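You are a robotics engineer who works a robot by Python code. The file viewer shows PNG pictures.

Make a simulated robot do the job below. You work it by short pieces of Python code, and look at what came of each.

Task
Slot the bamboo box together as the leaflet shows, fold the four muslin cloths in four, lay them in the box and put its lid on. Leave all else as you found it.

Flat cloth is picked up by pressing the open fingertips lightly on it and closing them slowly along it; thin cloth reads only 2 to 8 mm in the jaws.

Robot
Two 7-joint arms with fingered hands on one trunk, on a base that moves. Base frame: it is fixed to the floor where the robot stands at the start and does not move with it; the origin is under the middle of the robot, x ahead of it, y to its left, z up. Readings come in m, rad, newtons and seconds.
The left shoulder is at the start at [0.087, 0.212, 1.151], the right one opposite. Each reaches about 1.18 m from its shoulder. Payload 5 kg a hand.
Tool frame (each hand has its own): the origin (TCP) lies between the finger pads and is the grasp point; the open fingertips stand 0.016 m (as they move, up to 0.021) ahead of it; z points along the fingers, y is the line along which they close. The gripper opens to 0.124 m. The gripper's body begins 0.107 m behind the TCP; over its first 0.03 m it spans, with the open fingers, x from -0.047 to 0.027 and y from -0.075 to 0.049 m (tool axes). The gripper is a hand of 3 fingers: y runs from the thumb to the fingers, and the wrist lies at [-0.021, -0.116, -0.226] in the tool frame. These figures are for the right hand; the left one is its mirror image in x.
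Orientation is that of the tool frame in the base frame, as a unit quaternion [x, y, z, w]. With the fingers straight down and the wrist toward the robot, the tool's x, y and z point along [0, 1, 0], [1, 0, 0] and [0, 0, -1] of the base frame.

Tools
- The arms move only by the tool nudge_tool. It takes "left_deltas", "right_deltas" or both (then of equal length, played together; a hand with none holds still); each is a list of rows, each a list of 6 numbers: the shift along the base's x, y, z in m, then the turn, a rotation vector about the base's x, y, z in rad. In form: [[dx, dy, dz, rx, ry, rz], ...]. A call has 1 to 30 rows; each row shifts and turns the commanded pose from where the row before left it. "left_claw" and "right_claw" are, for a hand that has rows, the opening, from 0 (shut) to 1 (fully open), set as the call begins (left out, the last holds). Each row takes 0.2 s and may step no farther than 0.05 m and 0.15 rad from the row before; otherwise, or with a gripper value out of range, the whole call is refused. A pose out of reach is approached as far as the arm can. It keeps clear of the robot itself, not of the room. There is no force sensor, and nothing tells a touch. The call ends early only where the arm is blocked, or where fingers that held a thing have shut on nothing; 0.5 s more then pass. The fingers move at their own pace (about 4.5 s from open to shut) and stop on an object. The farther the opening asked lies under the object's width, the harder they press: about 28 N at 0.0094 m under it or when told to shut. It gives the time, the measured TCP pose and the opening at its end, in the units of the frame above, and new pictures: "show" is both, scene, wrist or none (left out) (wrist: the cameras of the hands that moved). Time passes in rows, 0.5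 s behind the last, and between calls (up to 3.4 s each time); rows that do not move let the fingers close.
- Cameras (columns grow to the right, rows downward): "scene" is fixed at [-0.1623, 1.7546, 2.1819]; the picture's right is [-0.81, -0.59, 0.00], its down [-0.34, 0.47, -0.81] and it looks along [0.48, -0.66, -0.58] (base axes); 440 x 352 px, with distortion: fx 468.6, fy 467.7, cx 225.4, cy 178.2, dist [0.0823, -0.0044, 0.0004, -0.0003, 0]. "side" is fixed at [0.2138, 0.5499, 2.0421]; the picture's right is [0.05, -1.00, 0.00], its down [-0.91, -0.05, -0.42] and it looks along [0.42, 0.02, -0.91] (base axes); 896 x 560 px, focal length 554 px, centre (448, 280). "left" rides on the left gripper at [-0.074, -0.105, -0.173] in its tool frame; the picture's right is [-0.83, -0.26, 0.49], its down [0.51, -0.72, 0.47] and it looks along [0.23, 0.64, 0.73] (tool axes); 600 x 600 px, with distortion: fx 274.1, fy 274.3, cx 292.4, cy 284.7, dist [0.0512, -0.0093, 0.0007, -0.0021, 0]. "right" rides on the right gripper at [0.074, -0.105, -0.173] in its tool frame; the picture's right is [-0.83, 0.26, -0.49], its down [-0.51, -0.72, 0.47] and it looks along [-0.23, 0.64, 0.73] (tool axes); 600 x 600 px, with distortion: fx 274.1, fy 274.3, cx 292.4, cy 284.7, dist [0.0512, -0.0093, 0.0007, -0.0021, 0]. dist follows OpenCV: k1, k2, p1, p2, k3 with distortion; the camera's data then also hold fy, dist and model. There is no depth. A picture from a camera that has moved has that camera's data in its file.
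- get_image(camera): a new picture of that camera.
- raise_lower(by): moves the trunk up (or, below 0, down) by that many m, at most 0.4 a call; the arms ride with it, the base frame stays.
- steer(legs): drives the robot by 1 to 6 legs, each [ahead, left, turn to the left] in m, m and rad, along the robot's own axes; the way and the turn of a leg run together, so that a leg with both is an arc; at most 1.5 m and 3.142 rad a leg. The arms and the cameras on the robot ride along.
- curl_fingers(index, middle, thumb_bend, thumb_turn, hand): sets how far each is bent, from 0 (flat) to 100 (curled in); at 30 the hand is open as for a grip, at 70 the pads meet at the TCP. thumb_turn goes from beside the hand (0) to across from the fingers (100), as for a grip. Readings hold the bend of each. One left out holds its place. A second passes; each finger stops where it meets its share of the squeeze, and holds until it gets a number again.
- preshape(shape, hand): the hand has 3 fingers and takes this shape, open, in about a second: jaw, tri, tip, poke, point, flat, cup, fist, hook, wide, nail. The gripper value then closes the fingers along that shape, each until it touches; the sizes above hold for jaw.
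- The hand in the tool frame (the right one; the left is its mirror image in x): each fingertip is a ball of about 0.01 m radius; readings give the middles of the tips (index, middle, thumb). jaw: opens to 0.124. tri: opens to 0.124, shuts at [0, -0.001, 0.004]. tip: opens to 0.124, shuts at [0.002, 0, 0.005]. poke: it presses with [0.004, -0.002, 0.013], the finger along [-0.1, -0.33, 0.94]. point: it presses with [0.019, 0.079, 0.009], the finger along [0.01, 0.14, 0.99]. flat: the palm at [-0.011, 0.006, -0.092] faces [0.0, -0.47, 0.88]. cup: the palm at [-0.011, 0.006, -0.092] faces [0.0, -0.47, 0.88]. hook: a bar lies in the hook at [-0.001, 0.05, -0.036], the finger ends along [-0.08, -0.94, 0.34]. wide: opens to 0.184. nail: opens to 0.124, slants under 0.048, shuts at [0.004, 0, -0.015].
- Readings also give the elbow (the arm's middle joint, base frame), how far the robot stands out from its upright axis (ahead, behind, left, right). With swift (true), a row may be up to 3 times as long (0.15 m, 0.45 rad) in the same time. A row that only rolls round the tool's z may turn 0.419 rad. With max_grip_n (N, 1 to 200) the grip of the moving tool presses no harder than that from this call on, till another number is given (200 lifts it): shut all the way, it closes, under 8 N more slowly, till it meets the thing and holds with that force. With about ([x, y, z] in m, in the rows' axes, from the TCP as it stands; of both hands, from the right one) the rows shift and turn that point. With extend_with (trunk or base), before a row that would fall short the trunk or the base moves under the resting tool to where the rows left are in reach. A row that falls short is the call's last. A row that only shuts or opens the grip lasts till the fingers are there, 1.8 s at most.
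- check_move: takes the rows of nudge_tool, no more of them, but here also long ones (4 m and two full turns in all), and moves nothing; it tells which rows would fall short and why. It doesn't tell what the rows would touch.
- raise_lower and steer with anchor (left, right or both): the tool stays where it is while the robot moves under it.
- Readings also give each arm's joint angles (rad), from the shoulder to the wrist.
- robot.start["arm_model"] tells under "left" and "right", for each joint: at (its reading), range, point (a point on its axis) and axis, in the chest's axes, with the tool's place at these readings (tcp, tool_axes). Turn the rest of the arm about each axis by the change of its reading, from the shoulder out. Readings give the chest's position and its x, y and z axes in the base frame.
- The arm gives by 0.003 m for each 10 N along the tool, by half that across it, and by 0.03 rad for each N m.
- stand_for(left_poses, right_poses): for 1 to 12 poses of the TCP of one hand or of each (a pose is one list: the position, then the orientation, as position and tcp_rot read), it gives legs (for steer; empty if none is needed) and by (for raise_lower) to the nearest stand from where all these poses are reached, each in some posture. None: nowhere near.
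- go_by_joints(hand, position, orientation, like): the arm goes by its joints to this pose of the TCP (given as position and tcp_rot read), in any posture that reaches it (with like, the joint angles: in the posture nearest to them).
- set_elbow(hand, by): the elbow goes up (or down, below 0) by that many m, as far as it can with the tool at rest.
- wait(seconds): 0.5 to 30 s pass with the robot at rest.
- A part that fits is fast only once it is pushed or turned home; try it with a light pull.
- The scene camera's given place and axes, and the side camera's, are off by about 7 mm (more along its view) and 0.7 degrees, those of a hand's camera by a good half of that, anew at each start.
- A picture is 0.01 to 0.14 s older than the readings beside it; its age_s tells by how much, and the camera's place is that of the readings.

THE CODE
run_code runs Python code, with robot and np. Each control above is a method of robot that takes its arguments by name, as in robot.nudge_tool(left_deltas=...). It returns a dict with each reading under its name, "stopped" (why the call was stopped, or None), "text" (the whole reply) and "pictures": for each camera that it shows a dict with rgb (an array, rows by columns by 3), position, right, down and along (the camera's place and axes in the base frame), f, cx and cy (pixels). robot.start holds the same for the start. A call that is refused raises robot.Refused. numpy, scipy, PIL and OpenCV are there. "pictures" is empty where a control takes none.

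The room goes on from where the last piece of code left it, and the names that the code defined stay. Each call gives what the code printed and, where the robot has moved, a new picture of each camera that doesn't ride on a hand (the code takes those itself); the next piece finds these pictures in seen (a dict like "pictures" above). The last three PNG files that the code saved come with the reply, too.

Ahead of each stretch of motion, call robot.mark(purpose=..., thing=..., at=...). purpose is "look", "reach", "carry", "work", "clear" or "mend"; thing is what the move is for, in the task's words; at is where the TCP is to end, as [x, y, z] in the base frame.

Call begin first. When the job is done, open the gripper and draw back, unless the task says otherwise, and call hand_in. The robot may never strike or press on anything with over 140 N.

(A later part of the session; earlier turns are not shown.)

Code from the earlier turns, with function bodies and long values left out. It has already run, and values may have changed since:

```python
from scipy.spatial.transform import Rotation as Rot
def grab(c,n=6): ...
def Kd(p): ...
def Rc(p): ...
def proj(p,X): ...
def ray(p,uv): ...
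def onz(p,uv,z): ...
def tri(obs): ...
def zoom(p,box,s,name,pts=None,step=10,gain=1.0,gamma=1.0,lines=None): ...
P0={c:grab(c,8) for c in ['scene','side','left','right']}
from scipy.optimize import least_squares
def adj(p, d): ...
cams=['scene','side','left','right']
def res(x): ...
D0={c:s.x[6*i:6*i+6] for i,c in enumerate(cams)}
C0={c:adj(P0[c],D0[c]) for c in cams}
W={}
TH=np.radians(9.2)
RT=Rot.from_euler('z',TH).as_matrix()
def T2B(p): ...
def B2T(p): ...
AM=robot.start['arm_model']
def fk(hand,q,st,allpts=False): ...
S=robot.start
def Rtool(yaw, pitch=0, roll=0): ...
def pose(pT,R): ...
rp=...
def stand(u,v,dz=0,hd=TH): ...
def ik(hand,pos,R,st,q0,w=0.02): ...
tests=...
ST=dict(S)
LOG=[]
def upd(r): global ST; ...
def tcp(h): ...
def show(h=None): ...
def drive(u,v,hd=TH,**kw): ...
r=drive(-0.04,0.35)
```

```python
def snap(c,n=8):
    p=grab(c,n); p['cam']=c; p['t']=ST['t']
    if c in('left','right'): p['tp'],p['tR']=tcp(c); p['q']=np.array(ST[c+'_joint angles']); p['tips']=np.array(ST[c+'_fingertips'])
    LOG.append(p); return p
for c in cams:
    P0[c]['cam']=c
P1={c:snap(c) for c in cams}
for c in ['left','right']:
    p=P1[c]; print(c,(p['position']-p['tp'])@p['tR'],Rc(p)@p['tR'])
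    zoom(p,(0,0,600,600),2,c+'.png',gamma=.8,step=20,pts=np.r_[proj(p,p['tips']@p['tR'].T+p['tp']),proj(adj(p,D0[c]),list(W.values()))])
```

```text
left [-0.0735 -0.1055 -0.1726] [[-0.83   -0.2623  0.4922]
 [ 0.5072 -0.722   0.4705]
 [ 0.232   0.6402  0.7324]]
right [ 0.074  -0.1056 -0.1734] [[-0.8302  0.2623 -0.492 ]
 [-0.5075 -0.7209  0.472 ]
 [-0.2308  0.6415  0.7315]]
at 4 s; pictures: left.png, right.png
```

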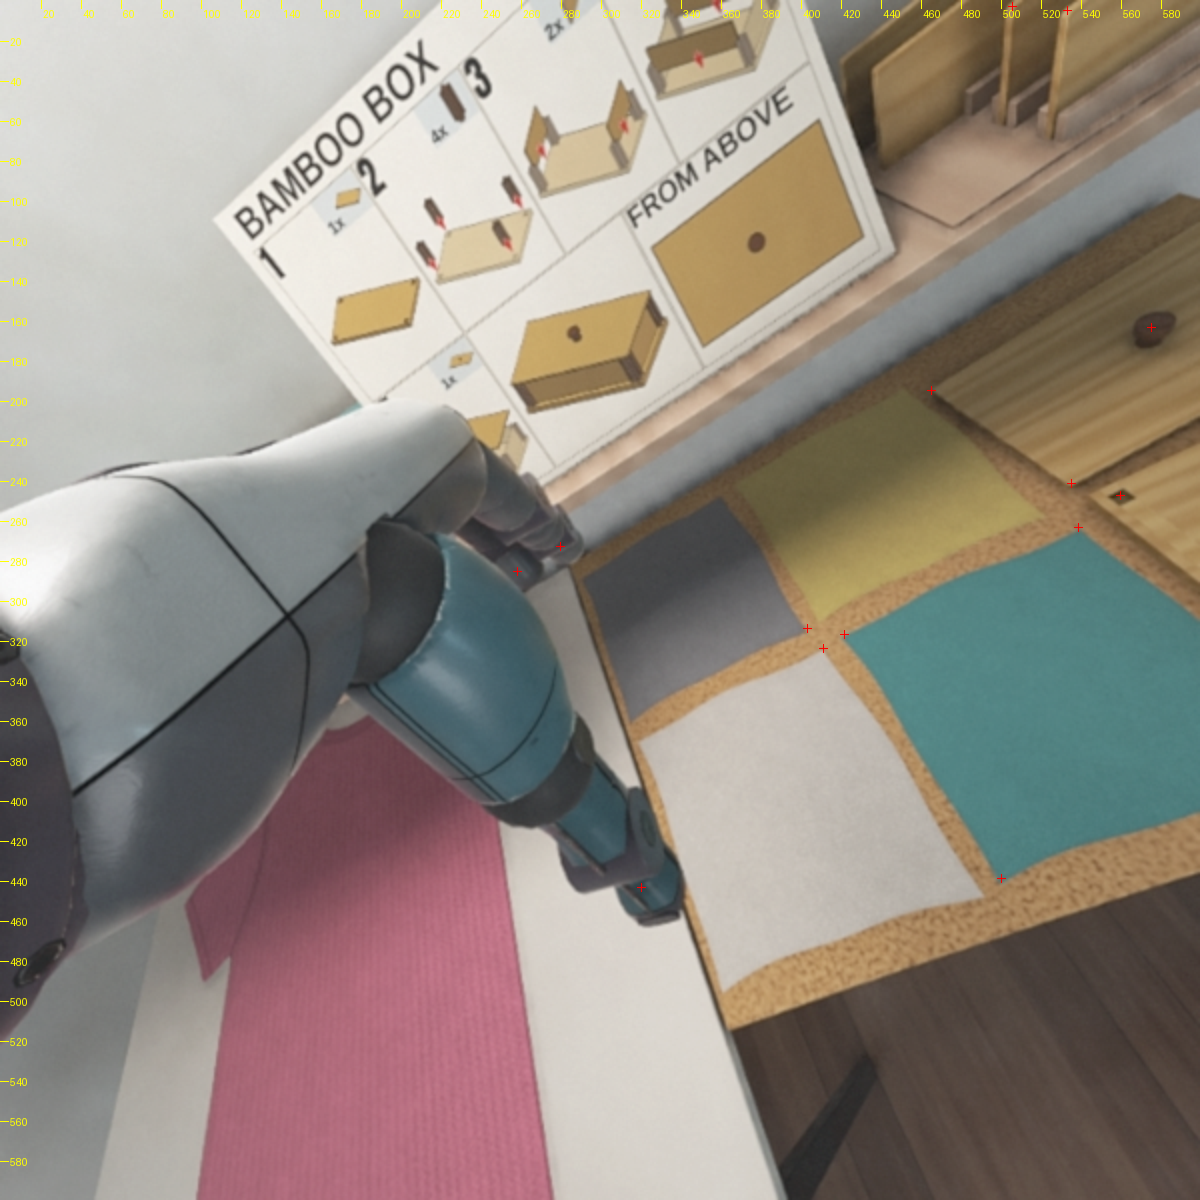

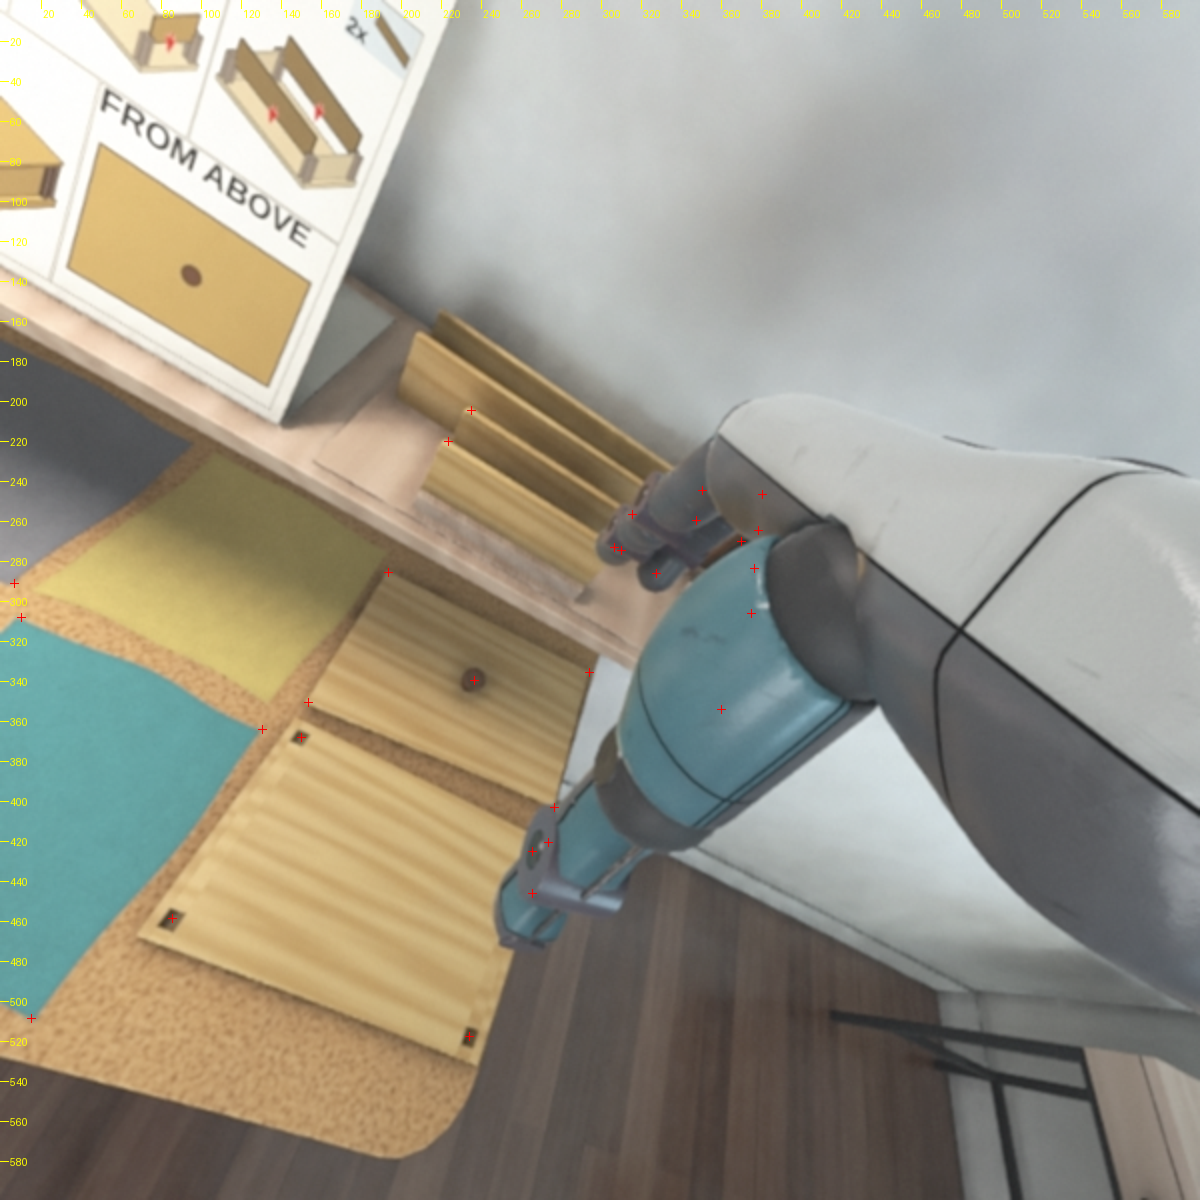

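```python
from scipy.spatial.transform import Slerp
CMD={h:tcp(h) for h in ['left','right']}
MOUNT={c:((P1[c]['position']-P1[c]['tp'])@P1[c]['tR'],Rc(P1[c])@P1[c]['tR']) for c in ['left','right']}
def vcam(h,pT,R):
    p=dict(P1[h]); p['position']=T2B(pT)+R@MOUNT[h][0]; p['right'],p['down'],p['along']=MOUNT[h][1]@R.T; return p
def dense(start,wps,blend=0.03,n=400):
    # start (p,R) base frame; wps list of (p base,R). returns dense samples with rounded corners
    Ps=np.array([start[0]]+[w[0] for w in wps]); Rs=Rot.from_matrix(np.array([start[1]]+[w[1] for w in wps]))
    L=np.array([max(np.linalg.norm(Ps[i+1]-Ps[i]),(Rs[i+1]*Rs[i].inv()).magnitude()/3.0,1e-6) for i in range(len(wps))])
    s=np.r_[0,np.cumsum(L)]; t=np.linspace(0,s[-1],n)
    P=np.stack([np.interp(t,s,Ps[:,k]) for k in range(3)],1)
    for i in range(1,len(wps)):
        b=min(blend,L[i-1]*.45,L[i]*.45)
        if b<=0: continue
        A=Ps[i]+(Ps[i-1]-Ps[i])*b/L[i-1]; B=Ps[i]+(Ps[i+1]-Ps[i])*b/L[i]
        m=np.abs(t-s[i])<b; w=((t[m]-s[i]+b)/(2*b))[:,None]
        P[m]=(1-w)**2*A+2*w*(1-w)*Ps[i]+w**2*B
    return t,P,Slerp(s,Rs)(np.clip(t,0,s[-1])),s[-1]
def prof(n,ease=True):
    if not ease or n<4: return np.linspace(0,1,n+1)
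    v=np.ones(n); v[0]=v[-1]=.35; v[1]=v[-2]=.75
    return np.r_[0,np.cumsum(v)/v.sum()]
def mkrows(paths,step=0.04,n=None,blend=0.03,ease=True):
    D={h:dense(CMD[h],[(T2B(p),R) for p,R in w],blend) for h,w in paths.items()}
    Lm=max(d[3] for d in D.values())
    if n is None:
        n=1
        while np.max(np.diff(prof(n,ease)))*Lm>step+1e-9: n+=1
    out={}
    for h,(t,P,R,L) in D.items():
        tt=prof(n,ease)*L; PP=np.stack([np.interp(tt,t,P[:,k]) for k in range(3)],1); RR=Slerp(t,R)(np.clip(tt,0,t[-1]))
        out[h]=np.c_[np.diff(PP,axis=0),(RR[1:]*RR[:-1].inv()).as_rotvec()]
    return out
def chk(paths,**kw):
    rows=mkrows(paths,**kw); n=len(list(rows.values())[0])
    if n>30: rows=mkrows(paths,n=30,blend=kw.get('blend',0.03))
    r=robot.check_move(**{h+'_deltas':v.tolist() for h,v in rows.items()}); print(n,'rows;',r['text']); return r
def play(rows,claw=None,tail=0,**kw):
    rows={h:np.r_[v,np.zeros((tail,6))] for h,v in rows.items()}
    n=len(list(rows.values())[0]); r=None
    for a in range(0,n,30):
        arg={h+'_deltas':v[a:a+30].tolist() for h,v in rows.items()}
        if claw and a==0: arg.update({h+'_claw':float(c) for h,c in claw.items()})
        r=upd(robot.nudge_tool(**arg,**kw))
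        for h,v in rows.items():
            p,R=CMD[h]
            for row in v[a:a+30]: p=p+row[:3]; R=Rot.from_rotvec(row[3:]).as_matrix()@R
            CMD[h]=(p,R)
        if r['stopped']: print('STOPPED',r['stopped']); break
    for h in rows:
        p,R=tcp(h); print(h,'uvz',B2T(p),'meas-cmd mm',(B2T(p-CMD[h][0])*1e3).round(1),'deg',np.degrees(B2T(Rot.from_matrix(R@CMD[h][1].T).as_rotvec())).round(2),'gap',ST[h+'_finger_gap'],'t',ST['t'])
    return r
def move(paths,claw=None,step=0.04,n=None,blend=0.03,ease=True,tail=0,**kw):
    return play(mkrows(paths,step,n,blend,ease),claw,tail,**kw)
def mark(purpose,thing,pT): robot.mark(purpose=purpose,thing=thing,at=[float(x) for x in T2B(pT)])
def cur(h): return B2T(CMD[h][0]),CMD[h][1]
H=np.array([W[k] for k in['hFL','hFR','hNL','hNR']])
for pT,R in [((0.55,0.68,0.92),Rtool(-35,0,-15)),((0.56,0.66,0.90),Rtool(-35,10,-20)),((0.58,0.68,0.90),Rtool(-40,10,-20))]:
    c=vcam('left',pT,R); print(B2T(c['position']),proj(c,H).round().tolist(),proj(c,H+[0,0,.12]).round().tolist())
    q=ik('left',T2B(pT),R,ST,np.array(ST['left_joint angles'])); print(q)
    print(B2T(np.array(ST['left_fingertips'])@R.T+T2B(pT)))
```

```text
[0.4214 0.725  1.0867] [[332.0, 270.0], [426.0, 171.0], [443.0, 311.0], [540.0, 175.0]] [[311.0, 209.0], [426.0, 104.0], [446.0, 233.0], [566.0, 86.0]]
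(array([ 0.5912,  1.307 ,  0.0625,  2.1631,  1.6218, -0.9924, -0.0142]), np.float64(4.438724066470639e-06), np.float64(8.76986968691701e-06), np.float64(0.3501518340134555))
[[0.602  0.6322 0.928 ]
 [0.6169 0.6514 0.923 ]
 [0.491  0.7186 0.9073]]
[0.4034 0.7108 1.0387] [[345.0, 294.0], [451.0, 197.0], [468.0, 337.0], [583.0, 194.0]] [[319.0, 226.0], [445.0, 130.0], [458.0, 238.0], [600.0, 96.0]]
(array([ 0.4366,  1.1429,  0.1873,  2.2201,  1.4667, -0.8719, -0.03  ]), np.float64(6.258106554413001e-06), np.float64(1.496724988512798e-05), np.float64(0.29312429479476654))
[[0.612  0.6161 0.9206]
 [0.6267 0.6358 0.9165]
 [0.5023 0.6939 0.8744]]
[0.4239 0.7414 1.0349] [[355.0, 290.0], [446.0, 192.0], [490.0, 320.0], [576.0, 179.0]] [[327.0, 222.0], [437.0, 127.0], [480.0, 217.0], [585.0, 85.0]]
(array([ 0.5282,  1.0972,  0.156 ,  2.1242,  1.5721, -0.9469, -0.2265]), np.float64(3.6169957925241082e-06), np.float64(6.8111201557236705e-06), np.float64(0.3891116129265373))
[[0.6277 0.6318 0.9214]
 [0.644  0.6502 0.918 ]
 [0.526  0.7188 0.8733]]
at 4 s; pictures: none, as the robot has not moved
```

```python
RP=Rtool(90,15)
LW=((0.57,0.69,0.90),Rtool(-30,10,-20))
paths={'right':[((0.795,0.231,1.232),RP)],'left':[LW]}
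r=chk(paths)
```

```text
16 rows; every row is in reach
left fingertips at the last pose, as now bent (base frame): [[0.515, 0.742, 0.921], [0.524, 0.765, 0.914], [0.388, 0.791, 0.876]]
right fingertips at the last pose, as now bent (base frame): [[0.73, 0.424, 1.225], [0.753, 0.429, 1.231], [0.76, 0.284, 1.229]]
at 4 s; pictures: scene, side
```

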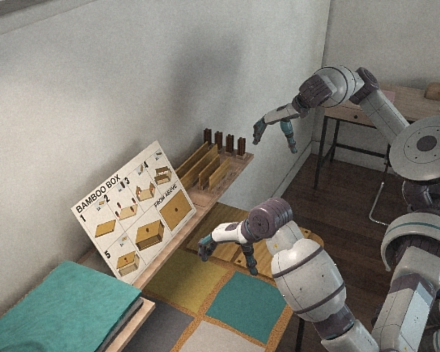

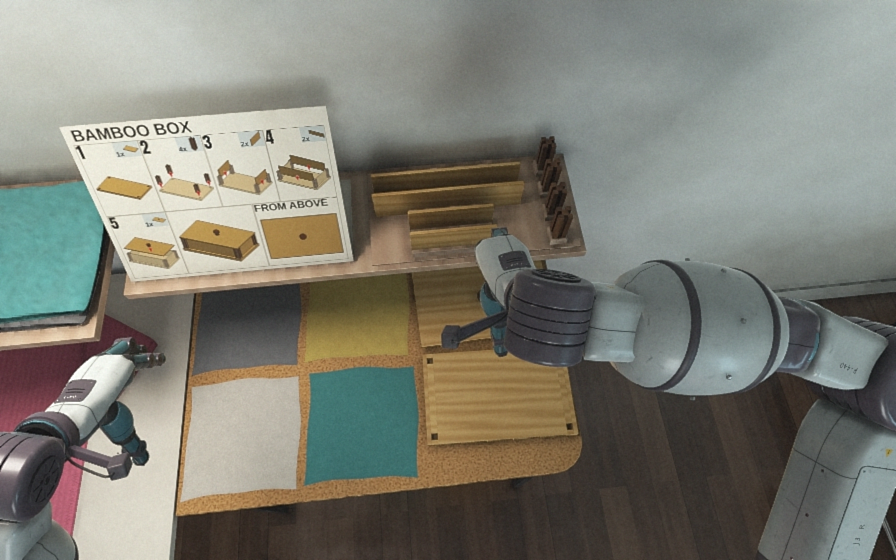

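```python
mark('reach','first corner post',(0.795,0.231,1.232))
r=move(paths,claw={'right':0.056/0.124}); show()
P2={c:snap(c) for c in cams}
for c in ['left','right']:
    p=P2[c]
    zoom(p,(0,0,600,600),2,c+'.png',gamma=.7,step=20,pts=np.r_[proj(p,p['tips']@p['tR'].T+p['tp']),proj(adj(p,D0[c]),list(W.values()))])
print(ST['right_fingertips'])
```

```text
right uvz [0.7954 0.2304 1.2312] meas-cmd mm [ 0.4 -0.6 -0.8] deg [ 0.28 -0.24 -0.02] gap 0.0551 t 7.7
left uvz [0.5704 0.6889 0.9002] meas-cmd mm [ 0.4 -1.1  0.2] deg [ 0.18 -0.08  0.23] gap 0.1237 t 7.7
left uvz [0.5704 0.6889 0.9002] gap 0.1237 q [ 0.54  0.88  0.29  2.18  1.35 -1.18 -0.04] bend [30.0, 30.0, 30.0, 97.0]
right uvz [0.7954 0.2304 1.2312] gap 0.0551 q [ 2.3   0.61 -1.14  1.31  1.88 -1.48 -0.86] bend [52.0, 52.0, 52.0, 100.0]
t 7.7 stopped None base [-0.0995, 0.3397, 0.161] chest [-0.0277, 0.3477, 1.1624]
[[0.0078, 0.0365, 0.0057], [-0.0146, 0.0375, 0.0052], [0.0012, -0.0399, 0.0039]]
at 8 s; pictures: scene, side, left.png, right.png
```

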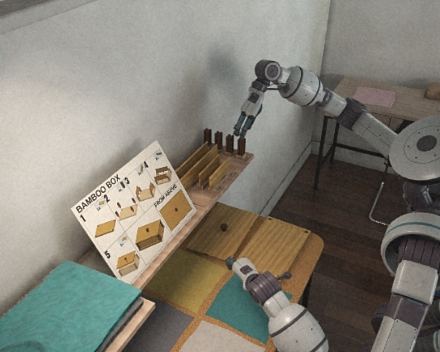

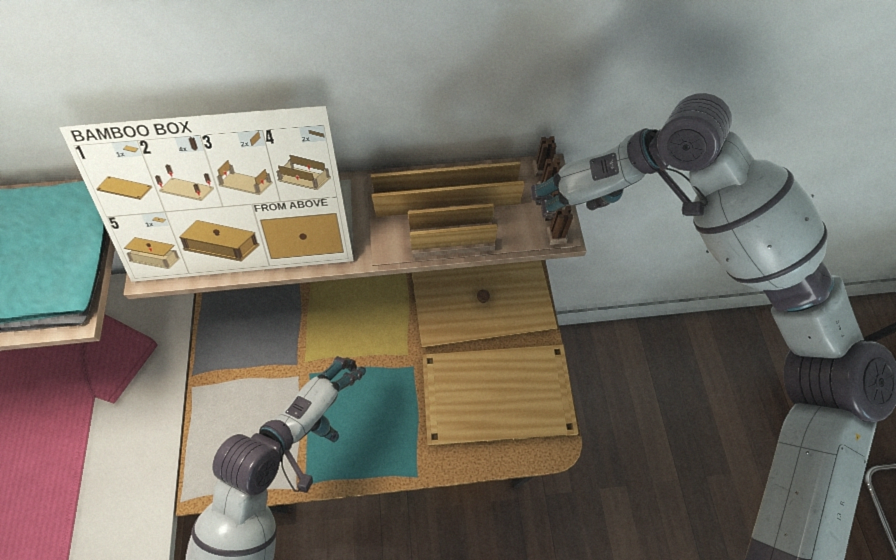

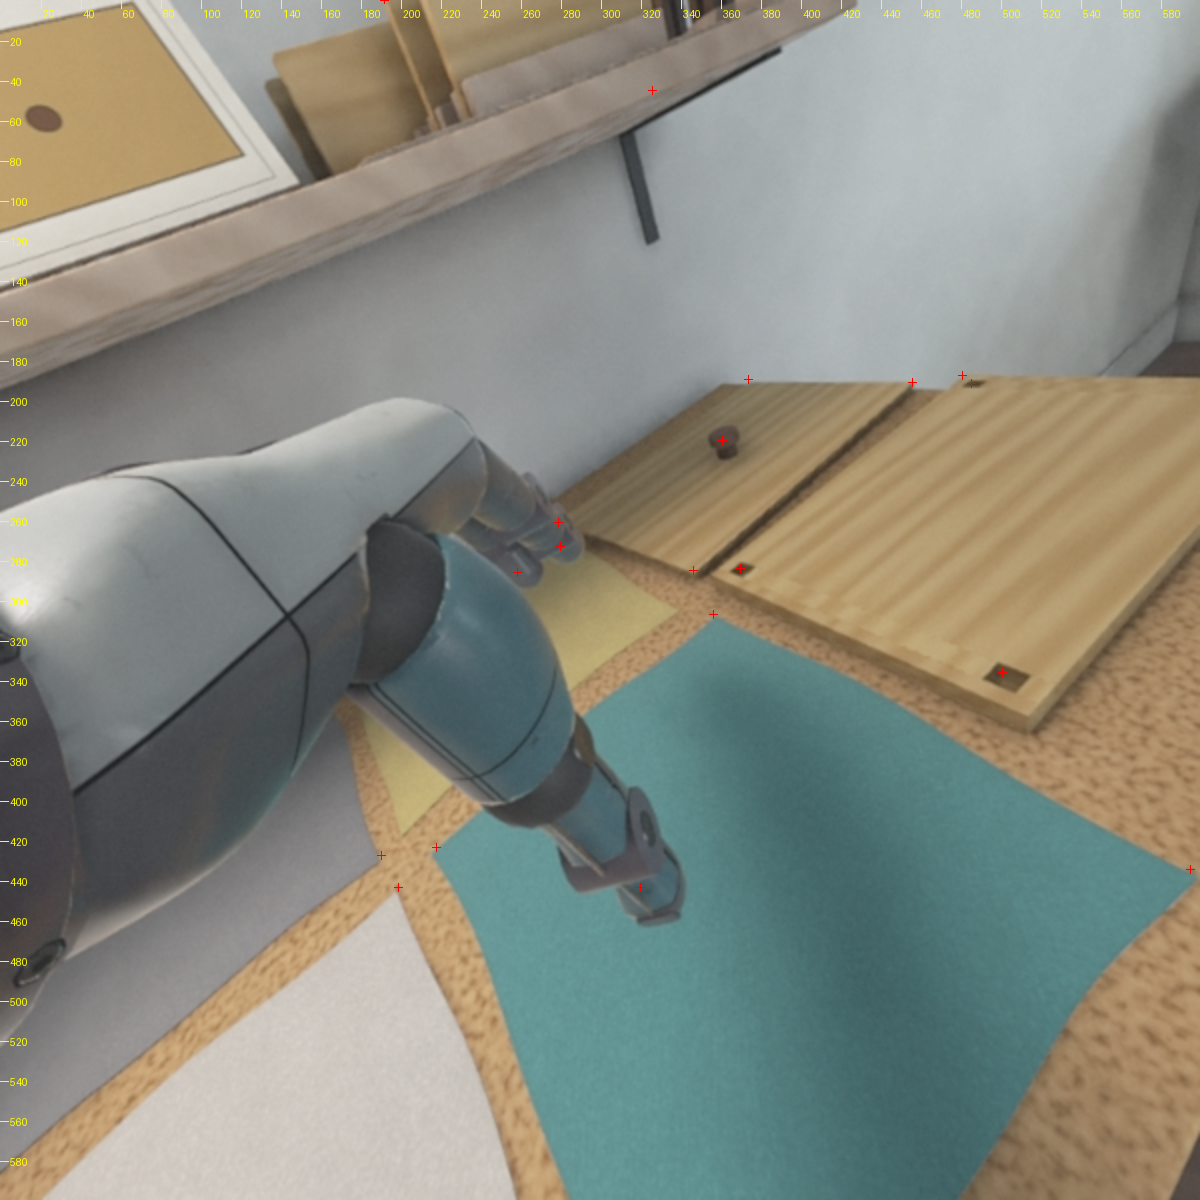

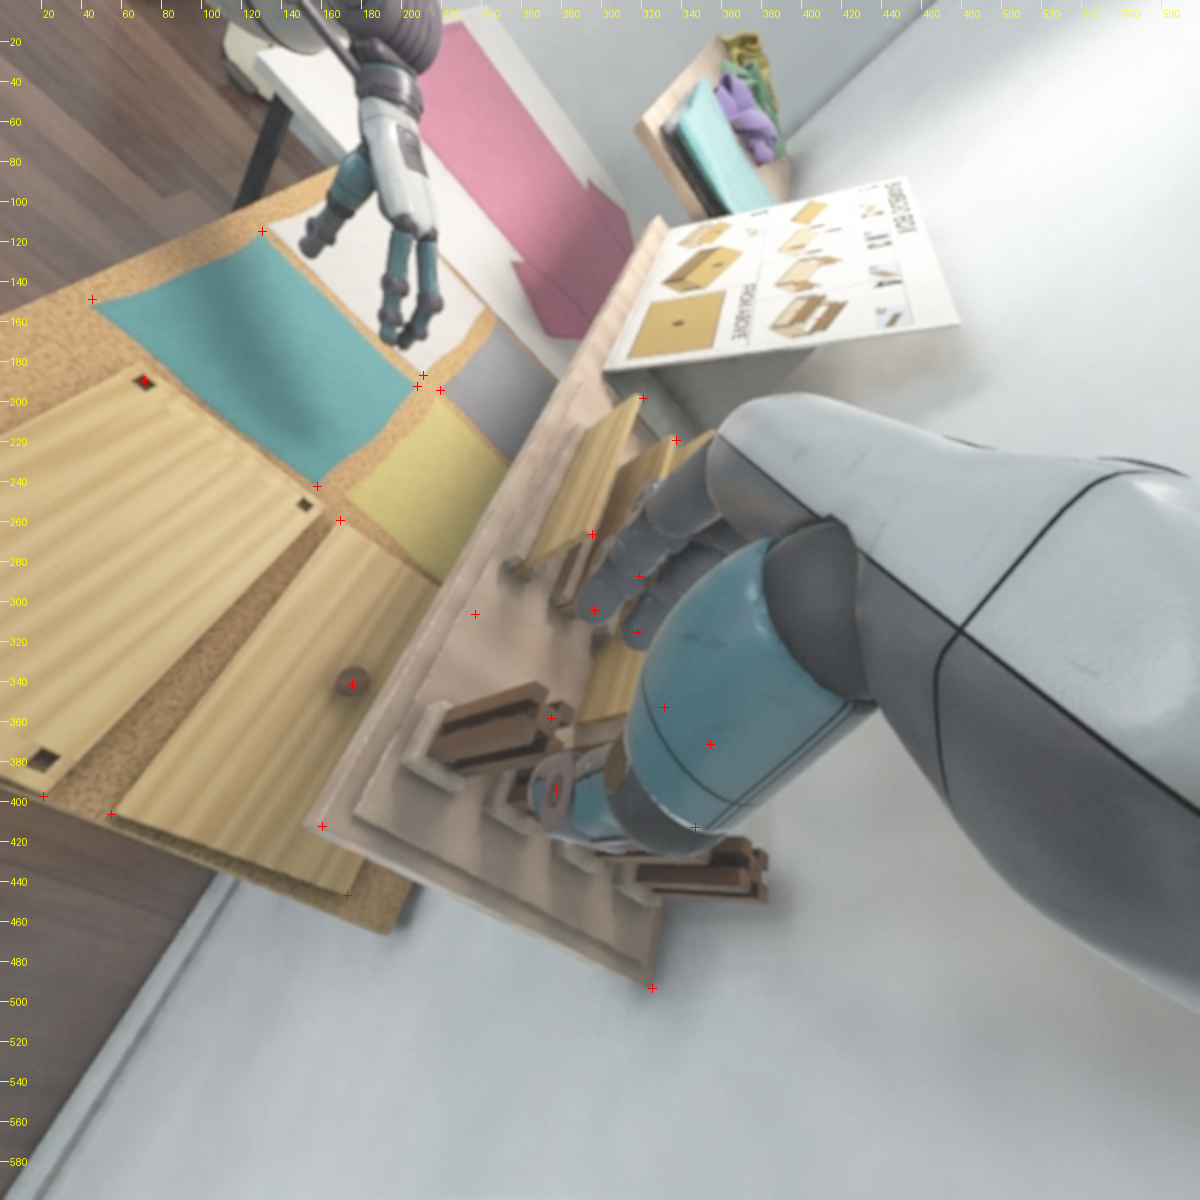

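```python
zoom(P2['right'],(190,320,310,420),12,'a.png',gamma=.8)
zoom(P2['left'],(470,310,550,375),14,'b.png',gamma=.8,step=5)
zoom(P2['right'],(280,400,400,470),12,'c.png',gamma=.8)
```

```text
at 8 s; pictures: a.png, b.png, c.png
```

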